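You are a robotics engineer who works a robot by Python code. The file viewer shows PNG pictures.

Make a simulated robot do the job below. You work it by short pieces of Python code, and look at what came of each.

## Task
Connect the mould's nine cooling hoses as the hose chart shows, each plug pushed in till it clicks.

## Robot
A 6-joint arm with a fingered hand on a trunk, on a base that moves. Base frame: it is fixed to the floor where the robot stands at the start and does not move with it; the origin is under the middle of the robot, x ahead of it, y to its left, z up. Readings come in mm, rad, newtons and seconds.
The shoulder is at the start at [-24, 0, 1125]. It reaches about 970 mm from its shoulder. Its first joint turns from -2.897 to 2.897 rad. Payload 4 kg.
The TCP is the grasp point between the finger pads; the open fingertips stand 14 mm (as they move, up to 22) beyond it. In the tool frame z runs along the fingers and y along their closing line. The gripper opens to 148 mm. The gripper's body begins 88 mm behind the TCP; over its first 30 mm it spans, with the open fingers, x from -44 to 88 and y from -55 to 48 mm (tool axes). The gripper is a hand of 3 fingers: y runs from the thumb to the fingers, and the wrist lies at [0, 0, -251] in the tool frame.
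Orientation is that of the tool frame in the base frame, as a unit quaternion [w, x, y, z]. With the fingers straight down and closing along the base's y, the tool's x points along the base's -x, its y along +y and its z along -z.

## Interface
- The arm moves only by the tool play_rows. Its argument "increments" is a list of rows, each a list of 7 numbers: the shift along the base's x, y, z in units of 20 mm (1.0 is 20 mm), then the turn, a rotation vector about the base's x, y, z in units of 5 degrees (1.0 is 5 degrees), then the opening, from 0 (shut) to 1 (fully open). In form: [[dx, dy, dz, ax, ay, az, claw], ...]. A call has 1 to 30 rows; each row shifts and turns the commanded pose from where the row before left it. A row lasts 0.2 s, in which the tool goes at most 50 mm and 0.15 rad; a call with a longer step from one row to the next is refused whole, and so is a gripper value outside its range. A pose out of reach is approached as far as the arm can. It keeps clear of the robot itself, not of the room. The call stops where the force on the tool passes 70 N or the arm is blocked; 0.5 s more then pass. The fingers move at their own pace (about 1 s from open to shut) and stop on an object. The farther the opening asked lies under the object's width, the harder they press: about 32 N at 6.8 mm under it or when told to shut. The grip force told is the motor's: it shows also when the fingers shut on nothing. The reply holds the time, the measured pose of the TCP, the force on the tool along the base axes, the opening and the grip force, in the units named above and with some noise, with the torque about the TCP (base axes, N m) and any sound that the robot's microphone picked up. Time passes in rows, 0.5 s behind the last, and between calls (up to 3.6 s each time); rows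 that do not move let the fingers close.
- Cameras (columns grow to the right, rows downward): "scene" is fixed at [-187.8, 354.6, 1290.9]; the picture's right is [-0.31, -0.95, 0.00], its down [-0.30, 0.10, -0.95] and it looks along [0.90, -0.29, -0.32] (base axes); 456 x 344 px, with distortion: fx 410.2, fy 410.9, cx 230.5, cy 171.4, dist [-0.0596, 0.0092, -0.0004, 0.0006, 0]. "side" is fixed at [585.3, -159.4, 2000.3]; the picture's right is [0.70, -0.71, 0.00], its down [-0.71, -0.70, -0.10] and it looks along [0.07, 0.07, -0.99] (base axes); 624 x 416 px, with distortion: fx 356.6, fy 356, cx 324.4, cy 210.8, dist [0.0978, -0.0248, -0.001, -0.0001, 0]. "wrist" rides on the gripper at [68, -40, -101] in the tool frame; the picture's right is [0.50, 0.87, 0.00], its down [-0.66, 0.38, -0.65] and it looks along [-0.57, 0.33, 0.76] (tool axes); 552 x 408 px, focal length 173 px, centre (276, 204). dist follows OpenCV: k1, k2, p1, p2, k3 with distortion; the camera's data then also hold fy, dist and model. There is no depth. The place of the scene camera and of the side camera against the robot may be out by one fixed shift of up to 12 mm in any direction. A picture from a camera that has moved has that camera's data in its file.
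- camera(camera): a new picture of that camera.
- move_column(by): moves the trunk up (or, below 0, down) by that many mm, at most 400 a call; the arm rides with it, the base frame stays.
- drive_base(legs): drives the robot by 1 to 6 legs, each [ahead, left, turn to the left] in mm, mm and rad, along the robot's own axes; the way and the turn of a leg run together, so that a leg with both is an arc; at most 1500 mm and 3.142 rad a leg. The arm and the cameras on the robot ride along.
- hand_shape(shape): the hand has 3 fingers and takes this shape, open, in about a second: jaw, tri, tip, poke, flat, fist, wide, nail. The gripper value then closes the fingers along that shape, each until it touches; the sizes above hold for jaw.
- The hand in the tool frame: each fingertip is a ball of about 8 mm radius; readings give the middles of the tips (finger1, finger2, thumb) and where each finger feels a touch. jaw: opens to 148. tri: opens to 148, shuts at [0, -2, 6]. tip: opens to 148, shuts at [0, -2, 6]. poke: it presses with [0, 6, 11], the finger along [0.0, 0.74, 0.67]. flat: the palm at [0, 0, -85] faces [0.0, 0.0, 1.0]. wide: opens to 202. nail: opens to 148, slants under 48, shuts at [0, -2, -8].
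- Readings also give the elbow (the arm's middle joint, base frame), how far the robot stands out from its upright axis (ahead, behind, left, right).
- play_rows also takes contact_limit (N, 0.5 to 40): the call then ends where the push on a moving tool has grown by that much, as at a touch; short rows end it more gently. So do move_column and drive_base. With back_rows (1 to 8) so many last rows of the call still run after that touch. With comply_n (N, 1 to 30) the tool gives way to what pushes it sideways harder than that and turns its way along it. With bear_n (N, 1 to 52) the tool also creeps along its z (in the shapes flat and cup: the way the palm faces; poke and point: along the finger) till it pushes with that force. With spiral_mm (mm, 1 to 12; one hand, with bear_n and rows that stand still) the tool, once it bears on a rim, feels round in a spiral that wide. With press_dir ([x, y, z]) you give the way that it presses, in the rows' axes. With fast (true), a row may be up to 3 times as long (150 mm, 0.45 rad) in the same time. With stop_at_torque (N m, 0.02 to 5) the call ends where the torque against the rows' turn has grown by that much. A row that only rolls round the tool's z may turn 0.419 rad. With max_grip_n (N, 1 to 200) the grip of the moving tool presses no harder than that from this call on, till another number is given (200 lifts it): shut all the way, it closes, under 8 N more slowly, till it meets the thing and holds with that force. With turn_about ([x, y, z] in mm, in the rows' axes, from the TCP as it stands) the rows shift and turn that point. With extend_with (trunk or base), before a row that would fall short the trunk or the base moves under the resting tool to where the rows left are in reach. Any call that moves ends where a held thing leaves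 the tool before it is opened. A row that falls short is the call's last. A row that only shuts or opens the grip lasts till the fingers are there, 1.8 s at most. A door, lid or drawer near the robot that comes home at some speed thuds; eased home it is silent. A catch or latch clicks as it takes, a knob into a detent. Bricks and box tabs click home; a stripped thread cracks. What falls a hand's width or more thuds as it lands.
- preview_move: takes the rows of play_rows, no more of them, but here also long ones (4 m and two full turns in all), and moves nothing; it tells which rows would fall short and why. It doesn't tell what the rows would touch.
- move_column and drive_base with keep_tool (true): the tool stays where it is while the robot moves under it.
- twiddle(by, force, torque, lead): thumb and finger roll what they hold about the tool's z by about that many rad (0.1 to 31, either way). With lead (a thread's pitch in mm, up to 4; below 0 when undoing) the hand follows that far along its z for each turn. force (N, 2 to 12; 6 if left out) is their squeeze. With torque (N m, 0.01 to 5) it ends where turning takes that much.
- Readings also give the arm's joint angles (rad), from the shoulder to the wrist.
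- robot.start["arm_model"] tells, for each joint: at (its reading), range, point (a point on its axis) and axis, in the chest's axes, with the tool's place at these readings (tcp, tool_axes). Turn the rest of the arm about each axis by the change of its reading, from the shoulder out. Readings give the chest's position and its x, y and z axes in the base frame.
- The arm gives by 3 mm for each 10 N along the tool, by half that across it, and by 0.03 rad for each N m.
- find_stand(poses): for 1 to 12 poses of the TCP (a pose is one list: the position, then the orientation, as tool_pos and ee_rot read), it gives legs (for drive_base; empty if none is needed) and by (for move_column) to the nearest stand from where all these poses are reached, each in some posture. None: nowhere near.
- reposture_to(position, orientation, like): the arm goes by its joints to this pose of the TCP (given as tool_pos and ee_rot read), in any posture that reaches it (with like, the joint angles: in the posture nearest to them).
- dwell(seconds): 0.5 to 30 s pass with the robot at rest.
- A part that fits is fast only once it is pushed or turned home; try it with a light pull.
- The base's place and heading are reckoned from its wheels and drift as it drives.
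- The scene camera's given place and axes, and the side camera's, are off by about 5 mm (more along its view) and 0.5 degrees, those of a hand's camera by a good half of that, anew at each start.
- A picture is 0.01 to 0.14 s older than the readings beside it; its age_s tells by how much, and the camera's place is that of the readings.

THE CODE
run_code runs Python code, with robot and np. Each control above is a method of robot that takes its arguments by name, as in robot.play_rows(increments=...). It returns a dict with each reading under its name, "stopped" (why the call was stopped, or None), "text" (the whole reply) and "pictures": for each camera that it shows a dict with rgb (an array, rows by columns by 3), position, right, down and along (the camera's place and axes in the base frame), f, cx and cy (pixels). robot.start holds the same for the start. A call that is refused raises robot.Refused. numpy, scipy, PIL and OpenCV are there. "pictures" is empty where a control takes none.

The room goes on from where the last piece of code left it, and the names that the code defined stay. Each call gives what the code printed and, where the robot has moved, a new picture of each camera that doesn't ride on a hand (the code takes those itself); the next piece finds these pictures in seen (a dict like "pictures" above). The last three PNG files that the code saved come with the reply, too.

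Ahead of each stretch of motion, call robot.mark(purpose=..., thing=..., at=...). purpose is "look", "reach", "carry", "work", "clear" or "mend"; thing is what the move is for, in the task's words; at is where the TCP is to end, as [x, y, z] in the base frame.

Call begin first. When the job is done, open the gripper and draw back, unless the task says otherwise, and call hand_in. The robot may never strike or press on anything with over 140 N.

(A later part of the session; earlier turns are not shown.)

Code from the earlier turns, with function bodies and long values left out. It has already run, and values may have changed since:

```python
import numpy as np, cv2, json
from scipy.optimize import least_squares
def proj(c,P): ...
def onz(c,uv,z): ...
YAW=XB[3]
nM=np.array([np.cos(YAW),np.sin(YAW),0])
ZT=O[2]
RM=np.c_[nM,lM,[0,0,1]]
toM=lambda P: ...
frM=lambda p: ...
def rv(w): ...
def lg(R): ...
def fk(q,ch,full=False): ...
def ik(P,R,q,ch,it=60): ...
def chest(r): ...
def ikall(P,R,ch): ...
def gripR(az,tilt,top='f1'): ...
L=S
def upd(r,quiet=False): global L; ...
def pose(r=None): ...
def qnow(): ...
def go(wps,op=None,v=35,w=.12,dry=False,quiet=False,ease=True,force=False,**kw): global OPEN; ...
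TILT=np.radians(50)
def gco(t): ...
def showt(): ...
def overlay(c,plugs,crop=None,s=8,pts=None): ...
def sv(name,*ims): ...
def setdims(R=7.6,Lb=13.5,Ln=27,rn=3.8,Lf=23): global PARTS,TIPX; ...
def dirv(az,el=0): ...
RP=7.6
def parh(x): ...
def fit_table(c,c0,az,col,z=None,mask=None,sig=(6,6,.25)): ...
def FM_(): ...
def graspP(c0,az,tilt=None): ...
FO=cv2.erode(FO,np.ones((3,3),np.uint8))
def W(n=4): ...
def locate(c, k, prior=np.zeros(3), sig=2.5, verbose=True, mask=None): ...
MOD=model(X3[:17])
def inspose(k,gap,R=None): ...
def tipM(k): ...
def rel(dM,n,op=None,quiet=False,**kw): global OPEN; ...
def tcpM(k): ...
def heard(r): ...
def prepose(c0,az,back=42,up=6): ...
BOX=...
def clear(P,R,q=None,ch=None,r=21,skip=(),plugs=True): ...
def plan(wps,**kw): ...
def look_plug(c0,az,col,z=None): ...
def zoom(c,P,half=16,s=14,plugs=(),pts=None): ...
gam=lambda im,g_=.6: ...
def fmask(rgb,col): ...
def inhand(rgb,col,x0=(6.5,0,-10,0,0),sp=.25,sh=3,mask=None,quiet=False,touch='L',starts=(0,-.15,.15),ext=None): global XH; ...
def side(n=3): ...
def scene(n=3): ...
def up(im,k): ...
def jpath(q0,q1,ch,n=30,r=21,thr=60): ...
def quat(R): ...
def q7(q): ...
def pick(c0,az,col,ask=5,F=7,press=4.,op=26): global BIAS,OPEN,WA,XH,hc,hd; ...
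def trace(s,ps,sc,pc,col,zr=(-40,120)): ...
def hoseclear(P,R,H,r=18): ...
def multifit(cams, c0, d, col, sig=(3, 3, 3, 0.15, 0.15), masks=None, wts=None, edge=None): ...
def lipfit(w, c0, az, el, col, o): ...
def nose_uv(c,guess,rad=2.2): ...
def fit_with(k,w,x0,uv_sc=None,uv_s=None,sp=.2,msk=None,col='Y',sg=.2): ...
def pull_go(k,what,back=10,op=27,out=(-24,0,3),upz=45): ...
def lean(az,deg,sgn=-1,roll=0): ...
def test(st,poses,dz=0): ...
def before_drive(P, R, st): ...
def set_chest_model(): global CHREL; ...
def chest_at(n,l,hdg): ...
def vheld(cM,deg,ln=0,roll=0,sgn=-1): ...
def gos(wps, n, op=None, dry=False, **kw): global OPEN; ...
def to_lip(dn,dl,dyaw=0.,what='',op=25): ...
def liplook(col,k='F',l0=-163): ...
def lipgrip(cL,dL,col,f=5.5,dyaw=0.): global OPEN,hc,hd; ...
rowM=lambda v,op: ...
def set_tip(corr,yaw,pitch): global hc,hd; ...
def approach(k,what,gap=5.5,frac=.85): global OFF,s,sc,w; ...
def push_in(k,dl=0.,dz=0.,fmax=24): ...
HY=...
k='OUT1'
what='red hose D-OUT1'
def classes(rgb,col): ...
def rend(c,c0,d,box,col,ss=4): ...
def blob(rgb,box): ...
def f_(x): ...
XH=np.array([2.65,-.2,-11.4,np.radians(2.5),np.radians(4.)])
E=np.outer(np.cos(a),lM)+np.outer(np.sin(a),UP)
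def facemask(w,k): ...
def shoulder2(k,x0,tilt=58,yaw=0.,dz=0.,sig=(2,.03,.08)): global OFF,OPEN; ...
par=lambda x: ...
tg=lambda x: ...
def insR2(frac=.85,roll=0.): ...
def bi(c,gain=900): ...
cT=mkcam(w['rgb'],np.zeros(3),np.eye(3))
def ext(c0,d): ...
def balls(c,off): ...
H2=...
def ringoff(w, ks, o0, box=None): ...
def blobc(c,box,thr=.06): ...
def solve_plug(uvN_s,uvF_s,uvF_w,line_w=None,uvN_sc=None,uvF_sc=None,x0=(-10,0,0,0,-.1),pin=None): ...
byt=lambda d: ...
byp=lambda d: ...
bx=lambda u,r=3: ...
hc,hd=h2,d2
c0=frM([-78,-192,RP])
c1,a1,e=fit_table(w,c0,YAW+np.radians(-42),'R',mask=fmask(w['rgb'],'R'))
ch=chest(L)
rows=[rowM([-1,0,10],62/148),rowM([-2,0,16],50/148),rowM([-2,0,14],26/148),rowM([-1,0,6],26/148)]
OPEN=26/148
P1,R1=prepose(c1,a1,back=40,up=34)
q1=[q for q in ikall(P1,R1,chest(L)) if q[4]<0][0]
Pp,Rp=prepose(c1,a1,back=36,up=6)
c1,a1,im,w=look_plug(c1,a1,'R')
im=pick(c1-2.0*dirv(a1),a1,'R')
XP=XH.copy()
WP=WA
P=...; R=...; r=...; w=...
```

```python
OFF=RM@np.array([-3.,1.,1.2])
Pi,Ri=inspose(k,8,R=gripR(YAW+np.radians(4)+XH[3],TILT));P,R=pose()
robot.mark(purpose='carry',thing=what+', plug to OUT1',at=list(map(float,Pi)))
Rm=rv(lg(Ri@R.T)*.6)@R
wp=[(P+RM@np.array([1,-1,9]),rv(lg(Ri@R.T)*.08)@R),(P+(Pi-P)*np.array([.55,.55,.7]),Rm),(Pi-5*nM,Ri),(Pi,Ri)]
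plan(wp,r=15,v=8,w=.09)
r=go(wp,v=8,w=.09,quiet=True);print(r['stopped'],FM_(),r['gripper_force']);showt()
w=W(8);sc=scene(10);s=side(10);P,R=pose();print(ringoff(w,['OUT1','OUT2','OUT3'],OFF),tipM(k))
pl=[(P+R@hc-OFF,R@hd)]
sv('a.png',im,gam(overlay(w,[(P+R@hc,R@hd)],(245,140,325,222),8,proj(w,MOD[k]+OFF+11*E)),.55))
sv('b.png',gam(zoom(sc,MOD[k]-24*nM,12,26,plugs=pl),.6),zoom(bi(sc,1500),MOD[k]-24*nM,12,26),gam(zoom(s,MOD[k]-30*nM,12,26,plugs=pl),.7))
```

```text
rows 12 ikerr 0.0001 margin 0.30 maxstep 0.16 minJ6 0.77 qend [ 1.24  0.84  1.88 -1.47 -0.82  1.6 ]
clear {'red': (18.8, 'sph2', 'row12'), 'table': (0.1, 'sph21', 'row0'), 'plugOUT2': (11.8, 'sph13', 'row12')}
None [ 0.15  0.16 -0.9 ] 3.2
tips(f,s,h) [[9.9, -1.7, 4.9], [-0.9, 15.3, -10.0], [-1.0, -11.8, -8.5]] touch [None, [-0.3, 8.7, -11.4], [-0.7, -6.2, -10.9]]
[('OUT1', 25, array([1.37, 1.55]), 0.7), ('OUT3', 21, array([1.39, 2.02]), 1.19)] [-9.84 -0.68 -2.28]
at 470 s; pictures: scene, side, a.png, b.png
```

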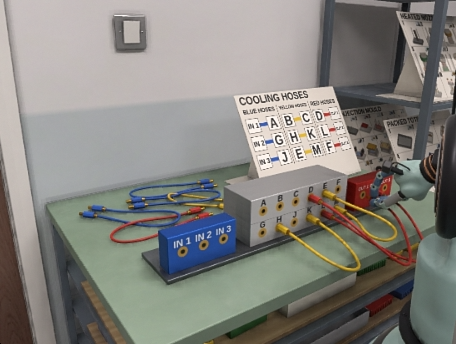

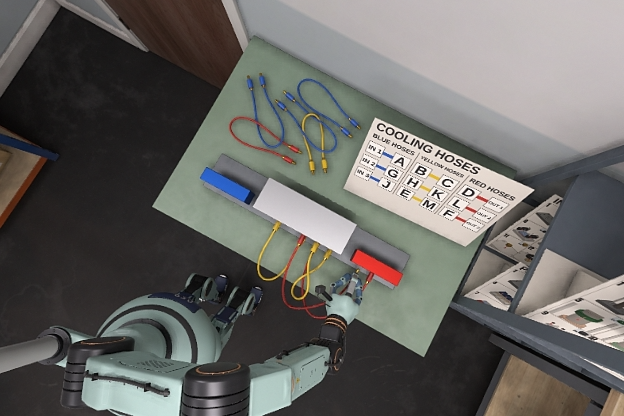

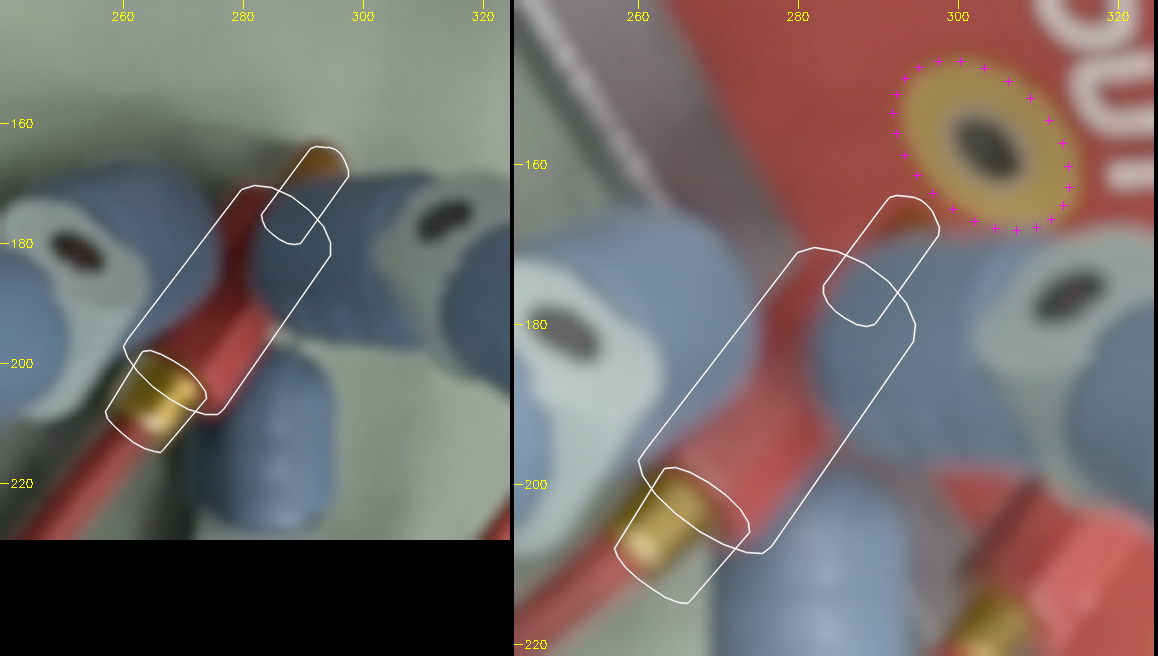

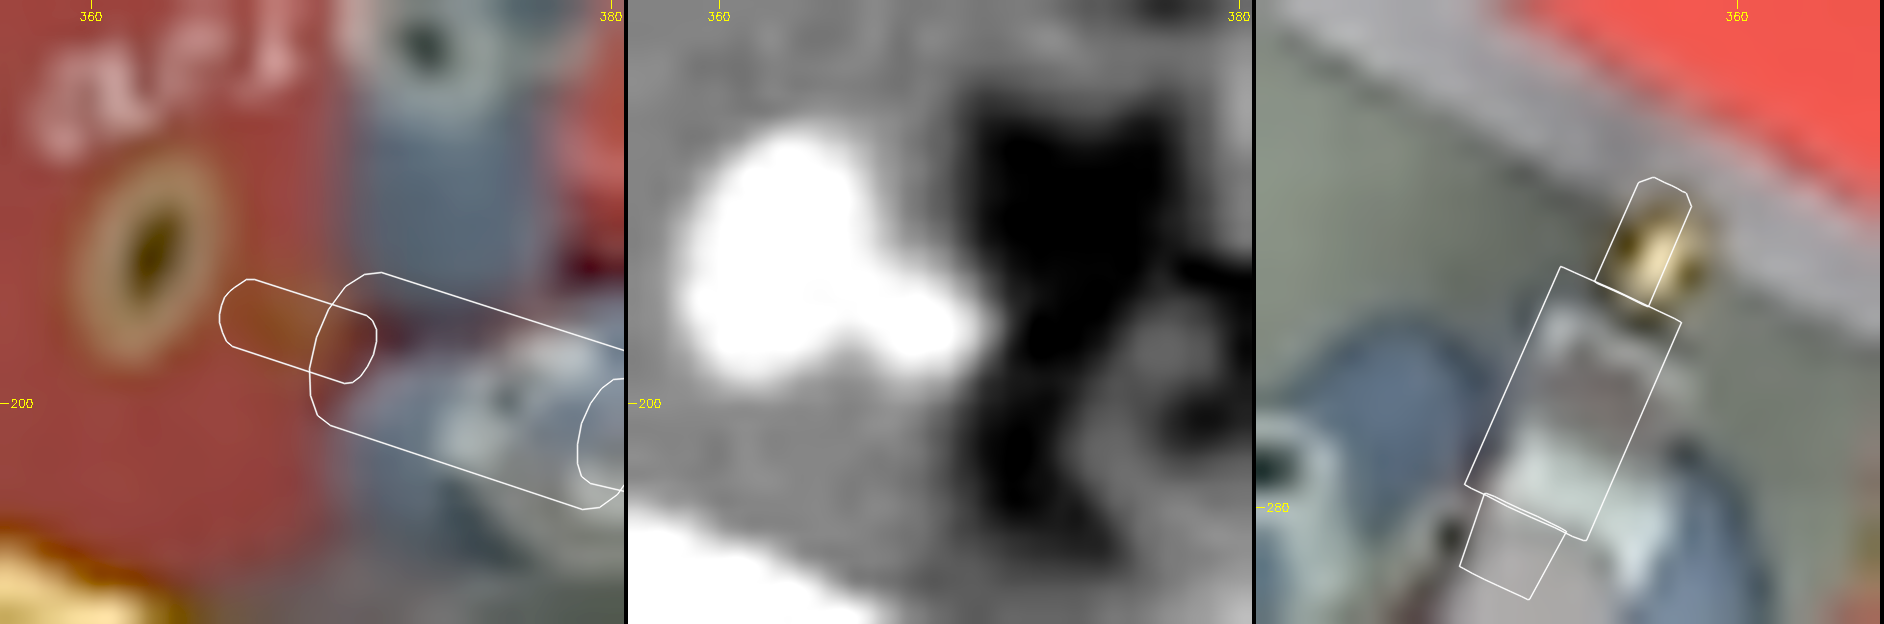

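```python
o=locate(w,k,OFF);OFF=o
u=proj(s,[P+R@(hc+20.8*hd)-OFF]);uN=blobc(s,bx(u[0]+[.5,.3]));fbw=blob(w['rgb'],(250,194,276,220));fb0=blob(WP['rgb'],(250,194,278,220));h0,d0=parh(XP)
uFw=proj(cT,[h0-17*d0])[0]+fbw-fb0;print(uN,fbw,fb0,uFw)
def solve_plug(uN_s=None,uF_s=None,uF_w=None,uT_w=None,line_w=None,uN_sc=None,uF_sc=None,x0=(-10,0,0,0,0),touch=True):
    P,R=pose()
    def par(x):
        d=dirv(YAW+x[3],x[4]);return MOD[k]+RM@np.array(x[:3])-TIPX*d,d
    T_=[P+R@np.array(t)-OFF for t in (L.get('touch') or []) if isinstance(t,(list,tuple,np.ndarray))] if touch else []
    def f(x):
        c,d=par(x);o=[]
        if uN_s is not None:o+=list((proj(s,[c+20.8*d])[0]-uN_s)/.25)
        if uF_s is not None:o+=list((proj(s,[c-18*d])[0]-uF_s)/.35)
        if uF_w is not None:o+=list((proj(w,[c+OFF-17*d])[0]-uF_w)/.7)
        if uT_w is not None:o+=list((proj(w,[c+OFF+TIPX*d])[0]-uT_w)/.7)
        if line_w is not None:
            A,B=np.array(line_w,float);u=(B-A)/np.linalg.norm(B-A);q=proj(w,[c+OFF-13*d,c+OFF+13*d])-A;cr=u[0]*q[:,1]-u[1]*q[:,0];o.append((cr[1]-cr[0])/.6)
        if uN_sc is not None:o+=list((proj(sc,[c+20.8*d])[0]-uN_sc)/[.35,.2])
        if uF_sc is not None:o+=list((proj(sc,[c-18*d])[0]-uF_sc)/.4)
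        for t in T_:o.append((np.linalg.norm(np.cross(t-c,d))-7.5)/.7)
        o+=list((np.array(x)-x0)/[8,8,8,.3,.3])
        return np.array(o)
    o=least_squares(f,x0);c,d=par(o.x);print('tip',o.x[:3].round(1),'yaw,pitch',np.degrees(o.x[3:]).round(1),'res',o.fun[:-5].round(1),'sd',np.sqrt(np.diag(np.linalg.inv(o.jac.T@o.jac)))[:3].round(1))
    h,dd=R.T@(c+OFF-P),R.T@d;print('in hand',gco(h).round(1),gco(dd).round(2));return h,dd
h2,d2=solve_plug(uN_s=uN,uF_w=uFw,uT_w=np.array([295.,167.8]),uN_sc=np.array([367.7,197.1]))
pl=[(P+R@h2-OFF,R@d2)]
sv('a.png',gam(overlay(w,[(P+R@h2,R@d2)],(245,140,325,222),7,proj(w,MOD[k]+OFF+11*E)),.55),gam(zoom(sc,MOD[k]-24*nM,12,24,plugs=pl),.6),gam(zoom(s,MOD[k]-30*nM,12,24,plugs=pl),.7))
```

```text
rings [('OUT1', [0.5, 2.6], np.float64(11.6), 25)] off M [-2.57  0.21  2.22] res 0.1 dP [ 0.55 -0.71  0.02]
[356.78 270.44] [262.87 204.36] [265.97 205.43] [262.84 204.61]
tip [-10.8  -1.7  -2.2] yaw,pitch [0.4 3.1] res [-1.1 -1.6  0.2  0.4  1.9  0.4  1.4  1.4  0.2 -0.2] sd [0.4 0.6 0.6]
in hand [  5.3   1.3 -11.4] [1.   0.04 0.06]
at 470 s; pictures: a.png
```

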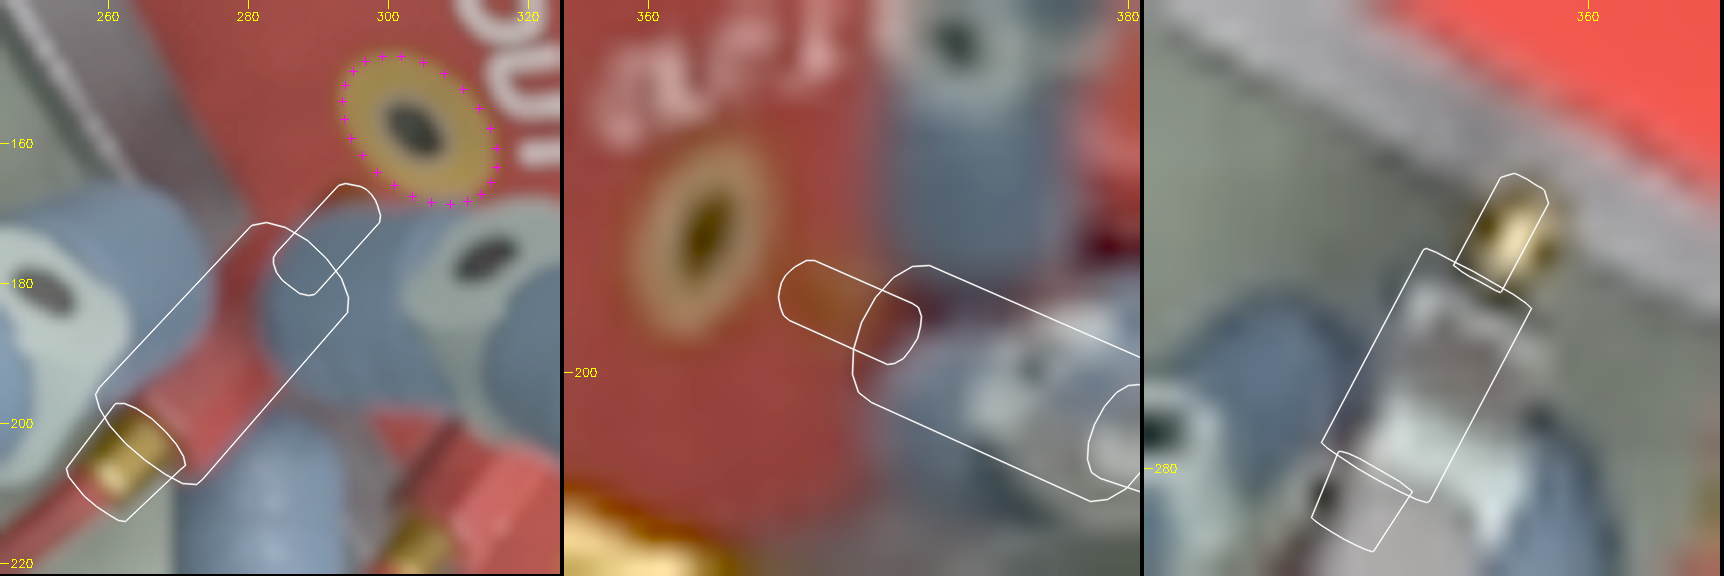

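```python
hc,hd=h2,d2
robot.mark(purpose='work',thing=what+', plug into '+k,at=list(map(float,P+RM@np.array([22,2,2.4]))))
r=rel([7.5,2.0,2.4],3,quiet=True)
w=W(6);sc=scene(8);s=side(8);P,R=pose();print(tipM(k),FM_(),L['gripper_force']);showt()
pl=[(P+R@hc-OFF,R@hd)];u=proj(s,[P+R@(hc+20.8*hd)-OFF]);uN=blobc(s,bx(u[0]));print('top nose',((onz(s,uN,ZT+47)-MOD[k])@RM).round(1))
sv('a.png',gam(overlay(w,[(P+R@hc,R@hd)],(275,145,315,185),14,proj(w,np.vstack([MOD[k]+OFF+11.4*E,MOD[k]+OFF]))),.55),gam(zoom(sc,MOD[k]-10*nM,8,35,plugs=pl),.6),gam(zoom(s,MOD[k]-14*nM,8,35,plugs=pl),.7))
sv('b.png',gam(overlay(w,[],(275,145,315,185),14),.5),gam(zoom(sc,MOD[k]-10*nM,8,35),.5),zoom(bi(sc,700),MOD[k]-10*nM,8,35))
```

```text
[-4.69  0.02 -0.11] [ 0.07 -0.12  0.  ] 2.7
tips(f,s,h) [[8.7, 0.3, 4.2], [0.3, 15.4, -10.6], [0.5, -12.7, -8.6]] touch [None, [1.0, 9.5, -11.1], [-0.7, -7.4, -10.0]]
top nose [-10.6  -2.1  -0.3]
at 473 s; pictures: scene, side, a.png, b.png
```

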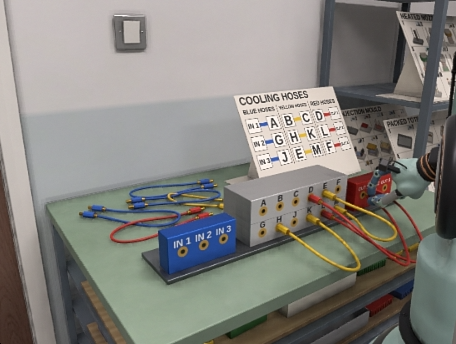

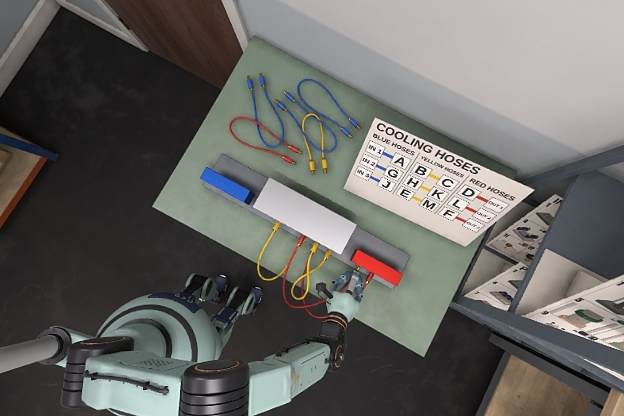

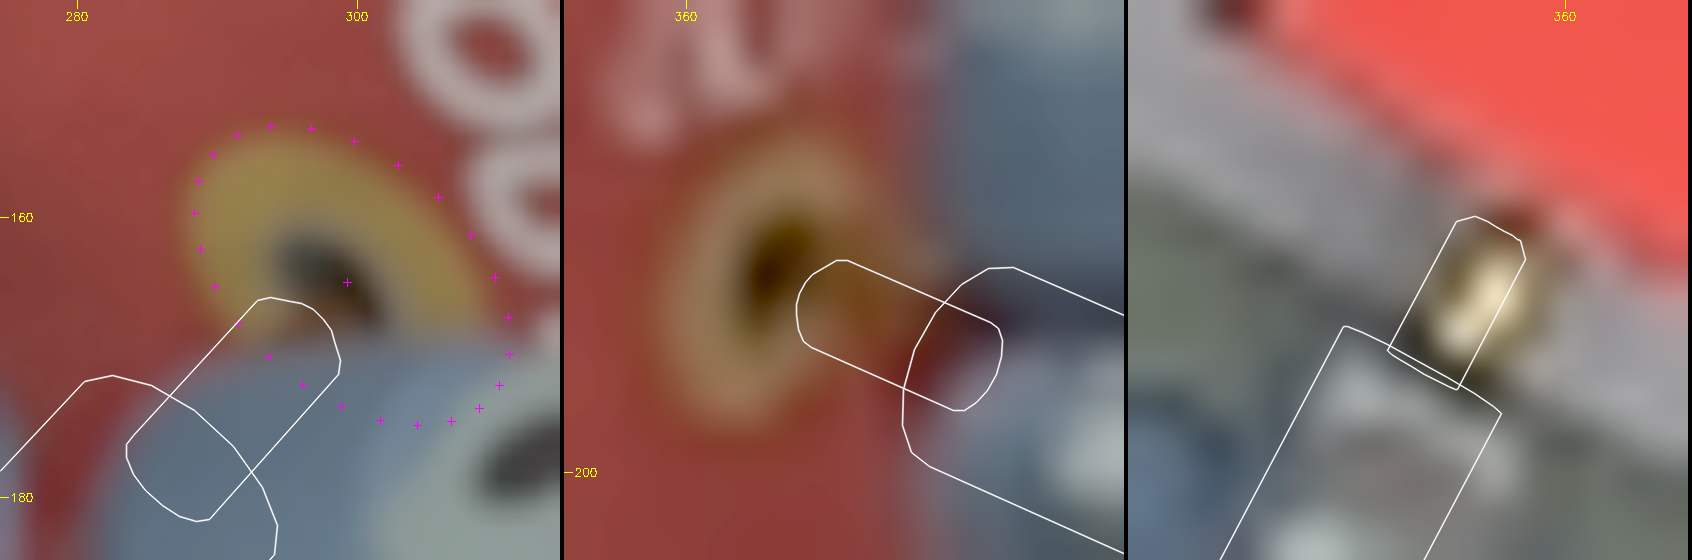

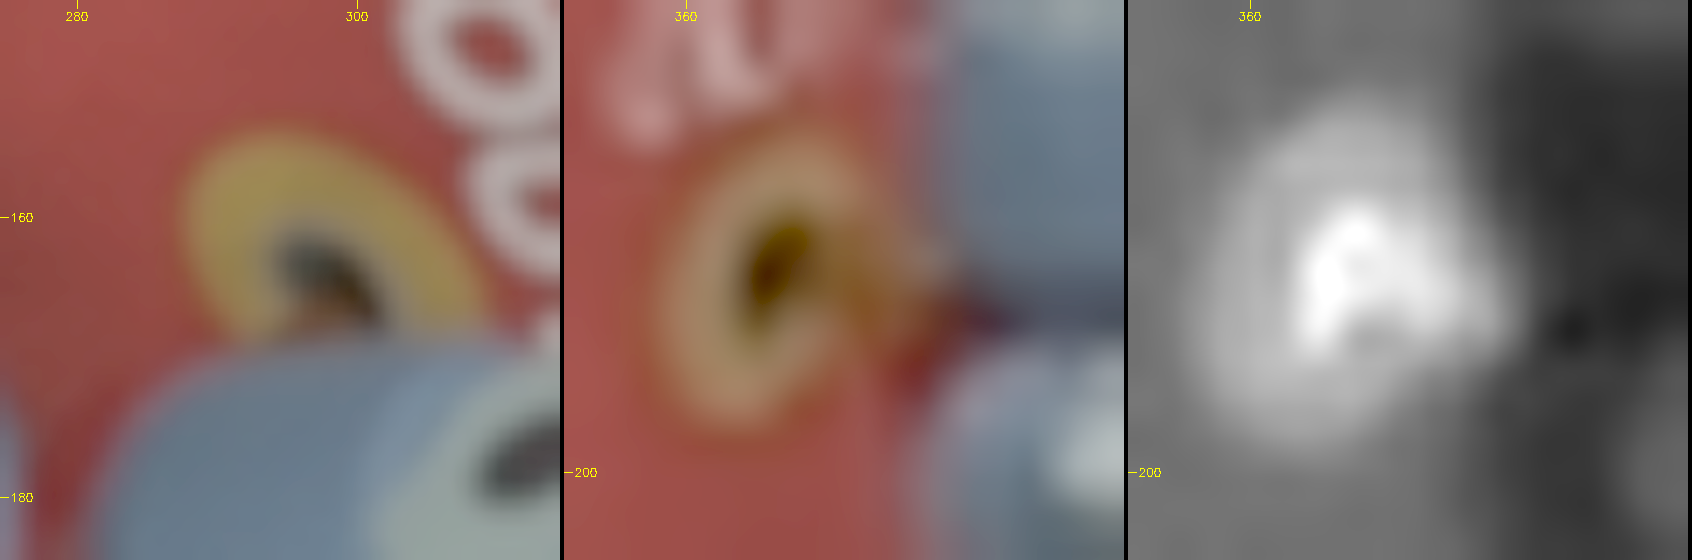

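```python
print(ringoff(w,['OUT1','OUT3'],OFF));o=locate(w,k,OFF)
OFF=OFF+RM@np.array([-.5,.4,-.8])
fbw=blob(w['rgb'],(248,192,276,220));uFw=proj(cT,[h0-17*d0])[0]+fbw-fb0;print(fbw)
h2,d2=solve_plug(uN_s=uN,uF_w=uFw,uT_w=np.array([298.3,168.3]),uN_sc=np.array([365.5,194.7]),x0=(-4,0,0,0,0))
pl=[(P+R@h2-OFF,R@d2)]
sv('a.png',gam(overlay(w,[(P+R@h2,R@d2)],(245,140,325,222),7,proj(w,MOD[k]+OFF+11.4*E)),.55),gam(zoom(sc,MOD[k]-18*nM,11,26,plugs=pl),.6),gam(zoom(s,MOD[k]-26*nM,11,26,plugs=pl),.7))
```

```text
[('OUT1', 18, array([ 1.18, -0.55]), 0.41), ('OUT3', 15, array([-0.1 ,  0.27]), 1.42)]
rings [] off M [-2.57  0.21  2.22] res None dP [ 0.49 -0.42  0.91]
[262.13 203.22]
tip [-3.7 -1.2  2.8] yaw,pitch [-1.8  6.7] res [-0.8 -0.7  0.6  0.   0.8  0.3  1.2  0.7  1.6  1.2] sd [0.4 0.6 0.6]
in hand [  5.9   1.2 -11. ] [0.99 0.08 0.12]
at 473 s; pictures: a.png
```

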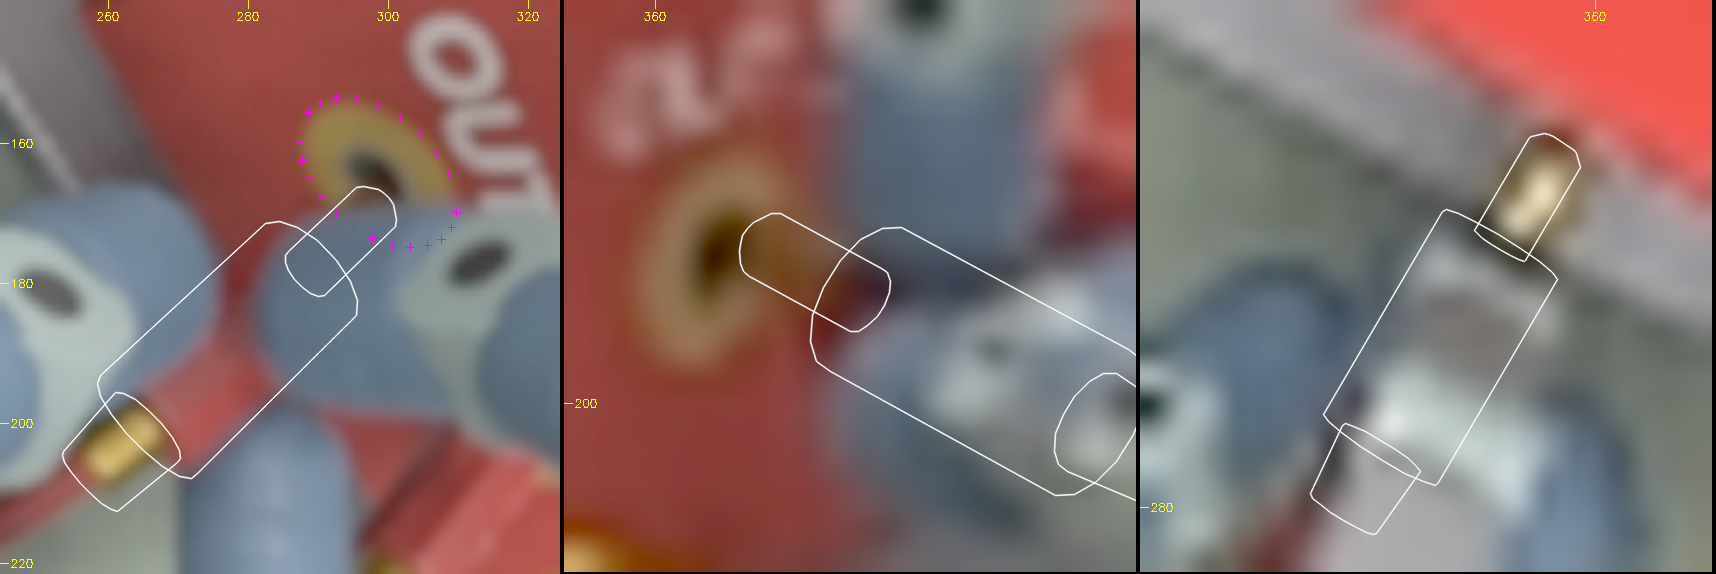

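```python
hc,hd=h2,d2;P,R=pose();M_=lambda v:P+RM@np.array(v,float)
wp=[(M_([1.5,1.5,-2.7]),R),(M_([6.2,1.5,-2.7]),R),(M_([9,.8,.2]),R),(M_([11.5,.4,1.6]),R),(M_([16,.4,1.8]),R)]
r=go(wp,v=2.4,ease=False,contact_limit=4,quiet=True);print(((pose()[0]-P)@RM).round(1),tcpM(k),FM_(),heard(r),r['gripper_force']);showt()
w=W(5);sc=scene(6);s=side(6);P,R=pose();pl=[(P+R@hc-OFF,R@hd)];print(blob(w['rgb'],(246,192,276,222)))
sv('a.png',gam(overlay(w,[(P+R@hc,R@hd)],(245,140,325,222),7,proj(w,MOD[k]+OFF+11.4*E)),.55),gam(zoom(sc,MOD[k]-14*nM,11,26),.6),gam(zoom(s,MOD[k]-20*nM,11,26,plugs=pl),.7))
```

```text
STOPPED stopped in row 1: the held thing left the tool; the commanded pose is now the measured one
[-0.2  0.1  0. ] [-37.08   0.65  10.68] [-0.83  0.36  0.1 ] [] 7.5
tips(f,s,h) [[8.3, -0.2, 2.9], [-0.3, 6.6, -6.9], [0.2, -6.8, -5.6]] touch []
code189:5: RuntimeWarning: invalid value encountered in divide
  y=_classes(rgb[box[1]:box[3],box[0]:box[2]],'R')[0];Y,X=np.mgrid[box[1]:box[3],box[0]:box[2]];return np.array([(X*y).sum(),(Y*y).sum()])/y.sum()
[nan nan]
at 475 s; pictures: scene, side, a.png
```

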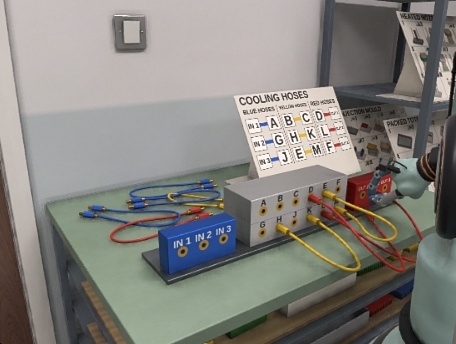

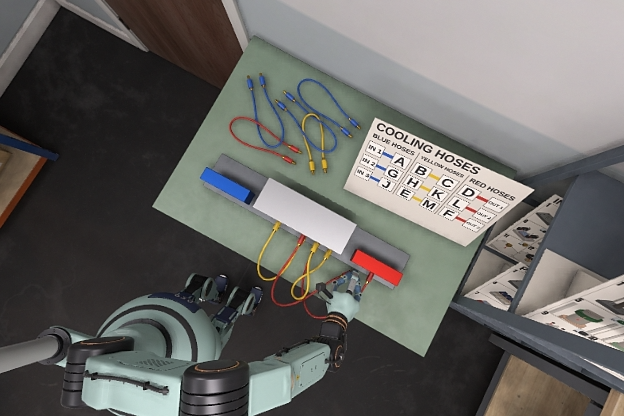

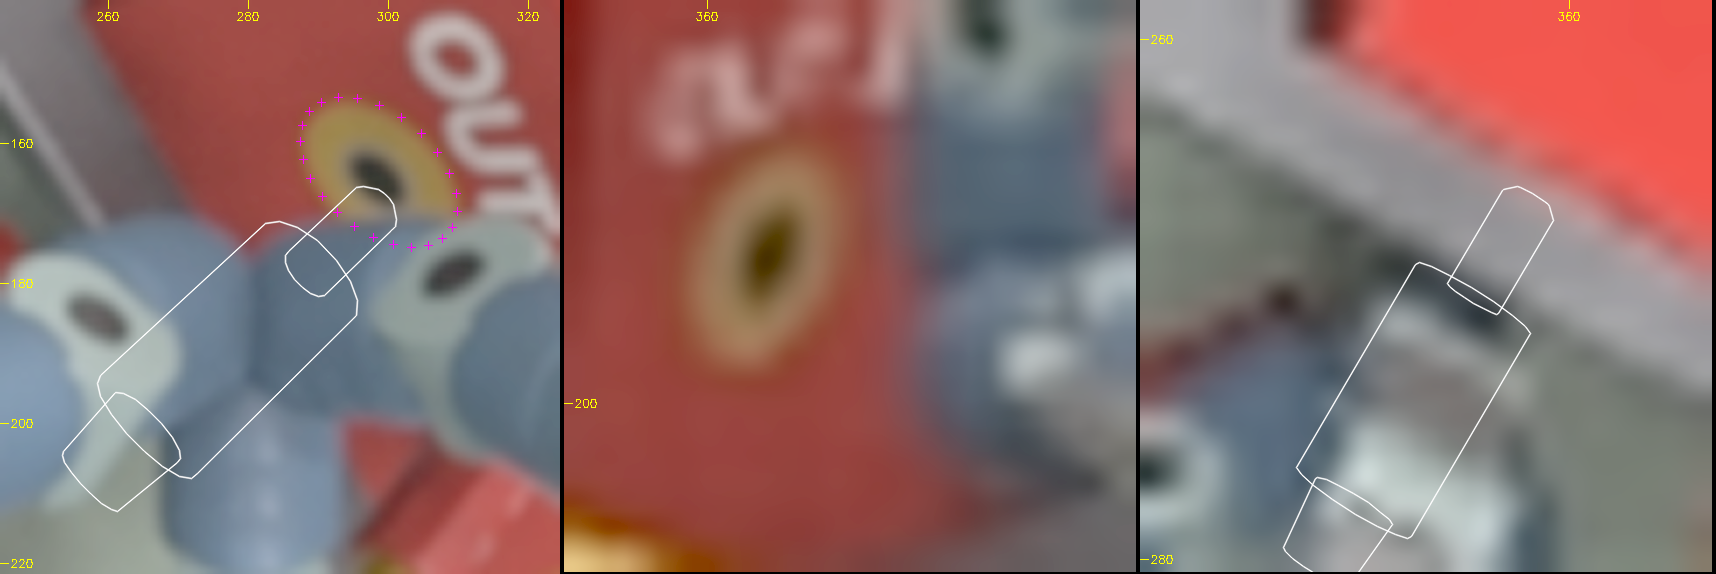

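```python
w=W(6);sc=scene(6);s=side(6)
sv('a.png',gam(zoom(sc,frM([-40,-190,20]),30,12),.7),gam(zoom(s,frM([-40,-190,20]),30,12),.8))
cor=[frM([n,l,z])+OFF for n,l,z in((-1,-181,7.5),(-1,-181,82),(-1,-181,45),(37,-181,7.5),(37,-181,82),(-15,-181,7.5),(-15,-160,7.5),(0,-145,7.5))]
sv('b.png',gam(overlay(w,[],(180,60,380,260),5,proj(w,cor)),.65));print(BOX,toM(MOD['OUT1']))
```

```text
{'mould': ([0, -145, 0], [98, 145, 112.5]), 'blue': ([0, 181, 0], [38, 332, 82.5]), 'red': ([-2, -332, 0], [38, -181, 82.5]), 'plate': ([-16, -342, 0], [105, 342, 7.5]), 'table': ([-150, -512, -860], [500, 446, 0]), 'wall': ([515, -2000, -860], [600, 2000, 1500]), 'shelf': ([25, -1200, -860], [520, -525, 1200]), 'bench': ([-1000, -1500, -860], [10, -640, 100])} [   0.33 -211.31   47.34]
at 475 s; pictures: a.png, b.png
```

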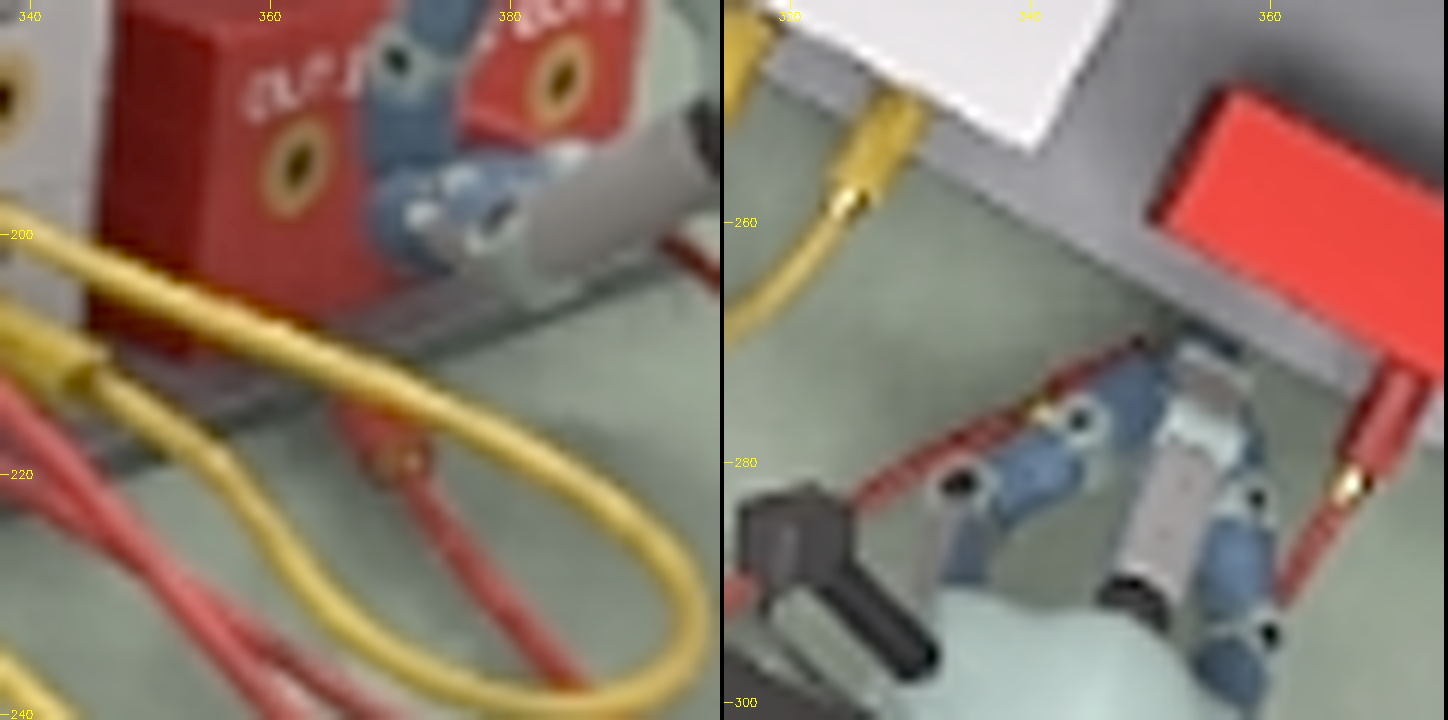

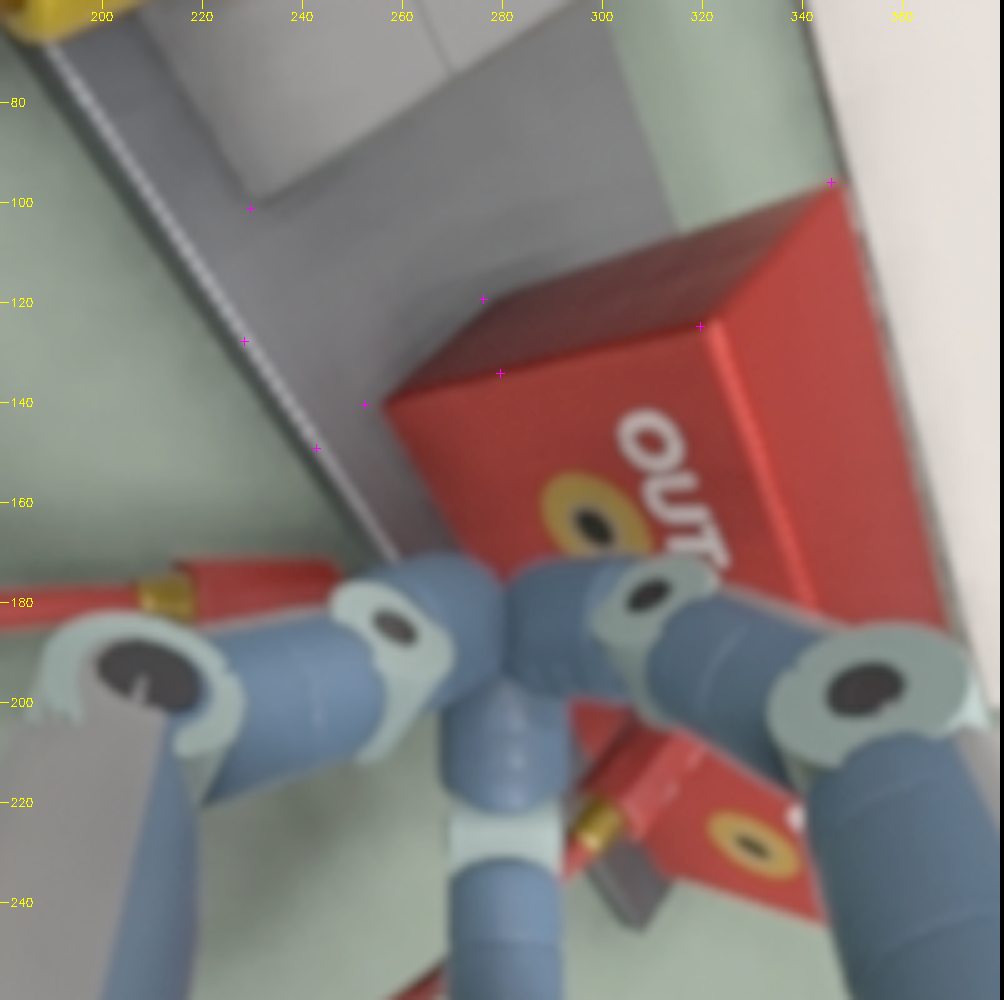

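```python
B=onz(s,(341.2,275.8),ZT+RP);a0=YAW+np.radians(-33);c0=B+18*dirv(a0)+OFF*[1,1,0]
c1,a1,e=fit_table(w,c0,a0,'R',mask=fmask(w['rgb'],'R')*facemask(w,k)*FO,sig=(3,3,.1));print(toM(c0),toM(c1),np.degrees(a1-YAW),e)
Pp,Rp=prepose(c1,a1,back=36,up=6)
robot.mark(purpose='mend',thing='red hose D-OUT1, fallen plug',at=list(map(float,graspP(c1,a1)[0])))
plan([(Pp,Rp)],r=22,v=14)
r=go([(Pp,Rp)],op=26/148,v=14,quiet=True,max_grip_n=200)
c1,a1,im,w=look_plug(c1,a1,'R');sv('a.png',gam(im,.75));showt()
print({a_:(round(float(b_[0]),1),b_[1]) for a_,b_ in clear(*graspP(c1,a1),r=22).items() if b_[0]<25})
R2=gripR(YAW+np.radians(-3),np.radians(52));print({a_:(round(float(b_[0]),1),b_[1]) for a_,b_ in clear(frM([-26,-174,19.5]),R2,r=20).items() if b_[0]<25})
print(ringoff(w,['OUT1','OUT3'],OFF),OFF@RM)
```

```text
[ -44.34 -192.65    7.6 ] [ -44.37 -192.7     7.6 ] -32.95380600026093 0.0005810258314187624
rows 7 ikerr 0.0001 margin 0.28 maxstep 0.21 minJ6 0.76 qend [ 1.03  0.73  2.28 -0.36 -0.81  1.16]
clear {'red': (10.2, 'sph2', 'row0'), 'plugM': (23.6, 'sph23', 'row7'), 'plugOUT2': (6.6, 'sph12', 'row0')}
wrist fit M [ -42.18 -192.46    7.6 ] dir -38.3 moved [2.2 0.2 0. ] err 0.054 dP [-1.41 -1.59  2.53]
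tips(f,s,h) [[18.7, -0.0, 11.6], [-1.9, 17.4, -12.4], [-2.4, -19.0, -11.6]] touch []
{'red': (20.1, 3), 'plate': (12.6, 20), 'table': (-1.8, 11), 'plugM': (6.7, 26), 'plugE': (21.5, 35)}
{'mould': (21.0, 20), 'red': (0.2, 3), 'plate': (2.5, 20), 'table': (0.0, 11), 'plugM': (15.8, 24)}
[('OUT1', 21, array([3.36, 1.95]), 0.86)] [-3.07  0.61  1.42]
at 476 s; pictures: scene, side, a.png
```

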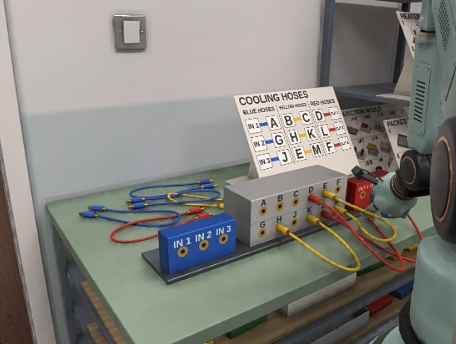

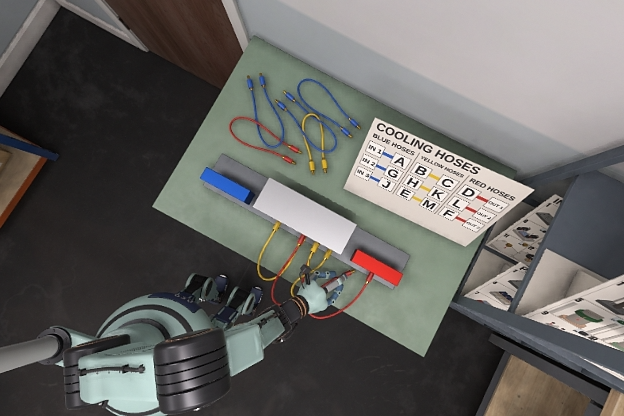

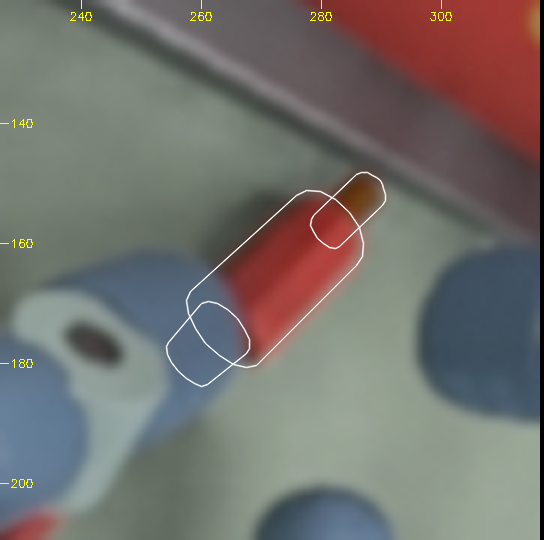

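```python
def lip_regrip(c1,a1,col,lc,what,yaw=-3.,nT=-28.,F=16,side_=1):
    # light pinch on the table, plug onto the lip, then a deep firm grip; no pauses
    global OPEN,hc,hd,XP,WP
    im=pick(c1-1.0*dirv(a1),a1,col,F=5,ask=6.5,press=2.5);XP=XH.copy();WP=WA
    T_=L.get('touch') or []
    if sum(t is not None and not isinstance(t,str) for t in T_)<2 or abs(XH[2]+10)>3.5:print('CHECK pick');return [im]
    P,R=pose();R2=gripR(YAW+np.radians(yaw),np.radians(52));c=P+R@hc
    P2=frM([nT-7+ -0.,lc,0])+7*nM+7*dirv(YAW+np.radians(yaw))-R2@hc;P2[2]=ZT+28.3
    Rm=rv(lg(R2@R.T)*.65)@R;M2=lambda v:P2+RM@np.array(v,float)
    wp=[(P+RM@np.array([-1,0,10]),rv(lg(R2@R.T)*.1)@R),(M2([-17,-2*side_,4]),Rm),(M2([-7,3*side_,3.5]),R2),(M2([-1,1.5*side_,2]),R2),(P2,R2)]
    robot.mark(purpose='carry',thing=what+', plug onto the lip for a firm grip',at=list(map(float,P2)))
    r=go(wp,v=10,w=.11,quiet=True,ease=False);print('at lip',r['stopped'],toM(pose()[0]).round(1),FM_().round(1));showt()
    if r['stopped']:return [im]
    w1=W(1);P=pose()[0];d=np.array([nT-toM(P)[0],0,19.0-toM(P)[2]]);d[0]=np.clip(d[0],-3,3);d[1]=d[0]*np.tan(np.radians(yaw))
    robot.mark(purpose='reach',thing=what+', firm grip on the plug at the lip',at=list(map(float,P+RM@d)))
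    o25=25/148;rows=[rowM([0,0,0],o25),rowM(d*.5,o25),rowM(d*.45,o25),rowM(d*.05,0)]+[rowM([0,0,0],0)]*2
    OPEN=0;r=upd(robot.play_rows(increments=rows,max_grip_n=F),True);print('regrip',r['stopped'],r['gripper_force'],r['grip_width'],FM_().round(1),toM(pose()[0]).round(1));showt()
    w=W(3);hc,hd,im2=inhand(w['rgb'],col,x0=(6,0,-2.5,0,-.12),sp=.2,starts=(0,),mask=facemask(w,'OUT1' if lc<0 else 'IN1'));P,R=pose()
    print('centre',toM(P+R@hc).round(1),'axis',((R@hd)@RM).round(2))
    return [im,gam(overlay(w1,[],(240,140,325,230),6),.7),im2]
ims=lip_regrip(c1,a1+np.radians(1),'R',-173.6,what);sv('a.png',*ims)
s=side(3);P,R=pose();sv('b.png',gam(zoom(s,P+R@hc-OFF,14,22,plugs=[(P+R@hc-OFF,R@hd)]),.8))
```

```text
STOPPED stopped in row 6: the force on the tool changed by as much as was asked; the commanded pose now lies on the row's line, as far along as the tool got
down: TCP-Pg [ 0.3 -0.3  2.5] F [-0.5  0.   2.4]
tips(f,s,h) [[18.7, -0.0, 11.6], [-1.9, 17.4, -12.4], [-1.0, -17.5, -11.5]] touch [None, None, [0.9, -16.6, -20.8]]
grip 4.9 16.6 [1.  0.  2.6] None tcp z 17.9
tips(f,s,h) [[8.5, -0.0, 5.2], [-0.5, 14.0, -8.6], [-1.1, -12.4, -8.9]] touch [[12.6, 1.2, -1.7], [-0.3, 8.5, -9.2], [0.4, -9.2, -12.1]]
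in hand [ 4.85 -0.63 -9.08] yaw,pitch [-1.98 -1.21] tip [32.32 -1.59 -9.66] alts [(0.081, -1.2)] res [-0.24 -0.34]
at lip None [ -29.2 -174.3   27.5] [-0.9  0.3  1.5]
tips(f,s,h) [[10.0, -0.5, 5.1], [-0.3, 14.8, -10.3], [0.3, -13.5, -9.9]] touch [None, [-0.8, 8.3, -10.1], [-1.4, -8.0, -10.4]]
regrip None 16.3 17.4 [-1.9 -0.2  1.7] [ -28.  -175.    19.1]
tips(f,s,h) [[16.9, -0.6, 10.5], [0.8, 8.3, -8.2], [-1.2, -14.3, -9.8]] touch [[16.9, -2.4, 4.8], [7.3, 5.5, -9.7], [-3.2, -11.9, -6.6]]
in hand [ 9.91 -3.43 -4.7 ] yaw,pitch [ 7.03 -1.69] tip [37.19 -0.07 -5.51] alts [(0.13, -1.7)] res [-3.36 -4.08]
centre [ -17.8 -172.1   14.8] axis [ 0.98 -0.18  0.  ]
at 486 s; pictures: scene, side, a.png, b.png
```

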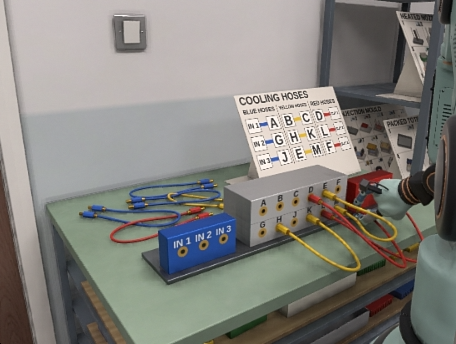

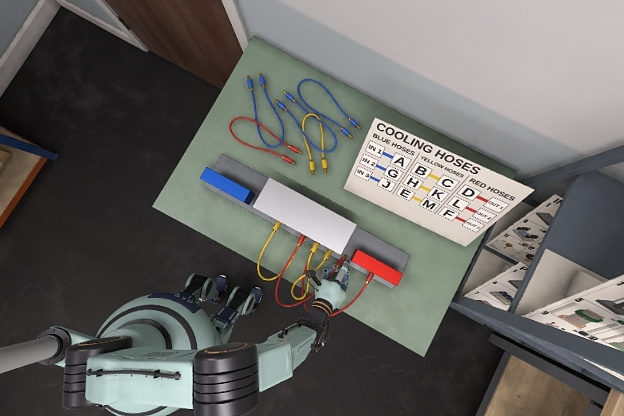

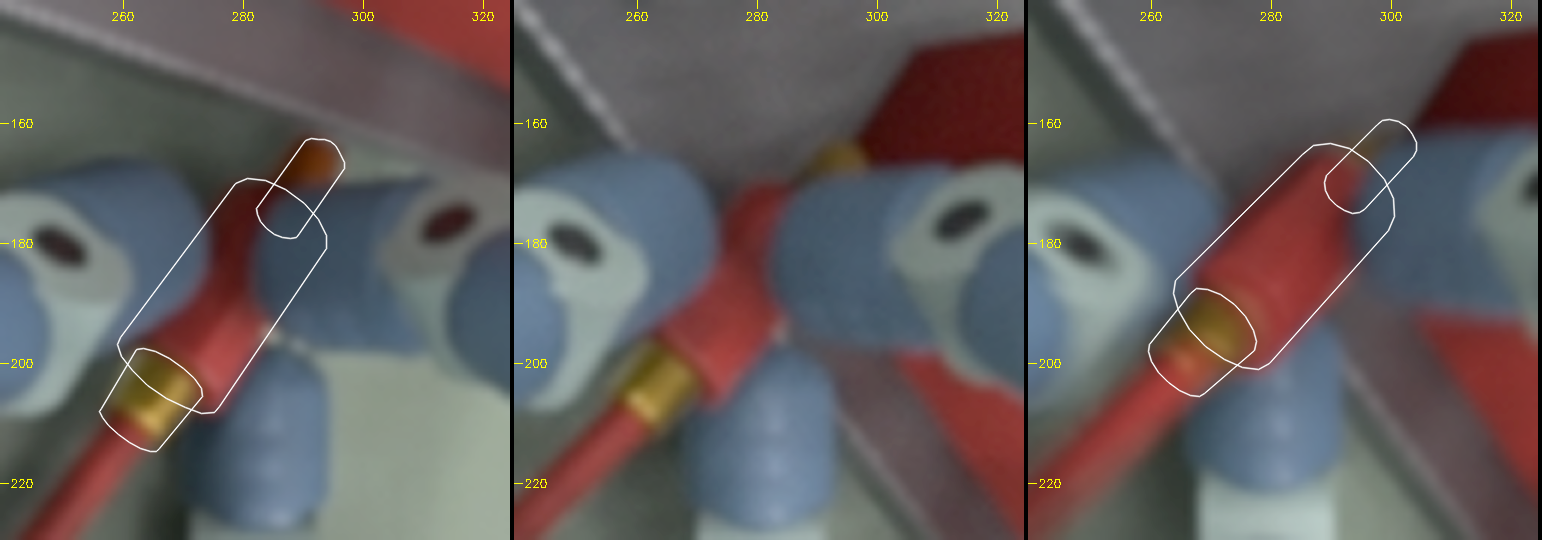

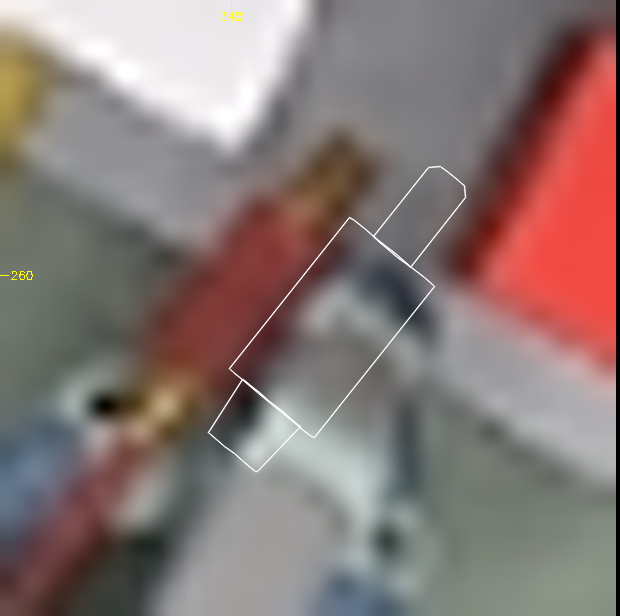

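```python
w=W(6);sc=scene(6);s=side(6)
sv('a.png',gam(zoom(sc,frM([-30,-165,20]),24,15),.7),gam(zoom(s,frM([-40,-165,20]),24,15),.8));sv('b.png',up(gam(w['rgb'][90:330,120:440],.7),4))
sv('c.png',gam(zoom(s,frM([-130,-130,20]),70,7),.8),gam(zoom(sc,frM([-130,-130,20]),55,8),.8))
```

```text
at 486 s; pictures: a.png, b.png, c.png
```

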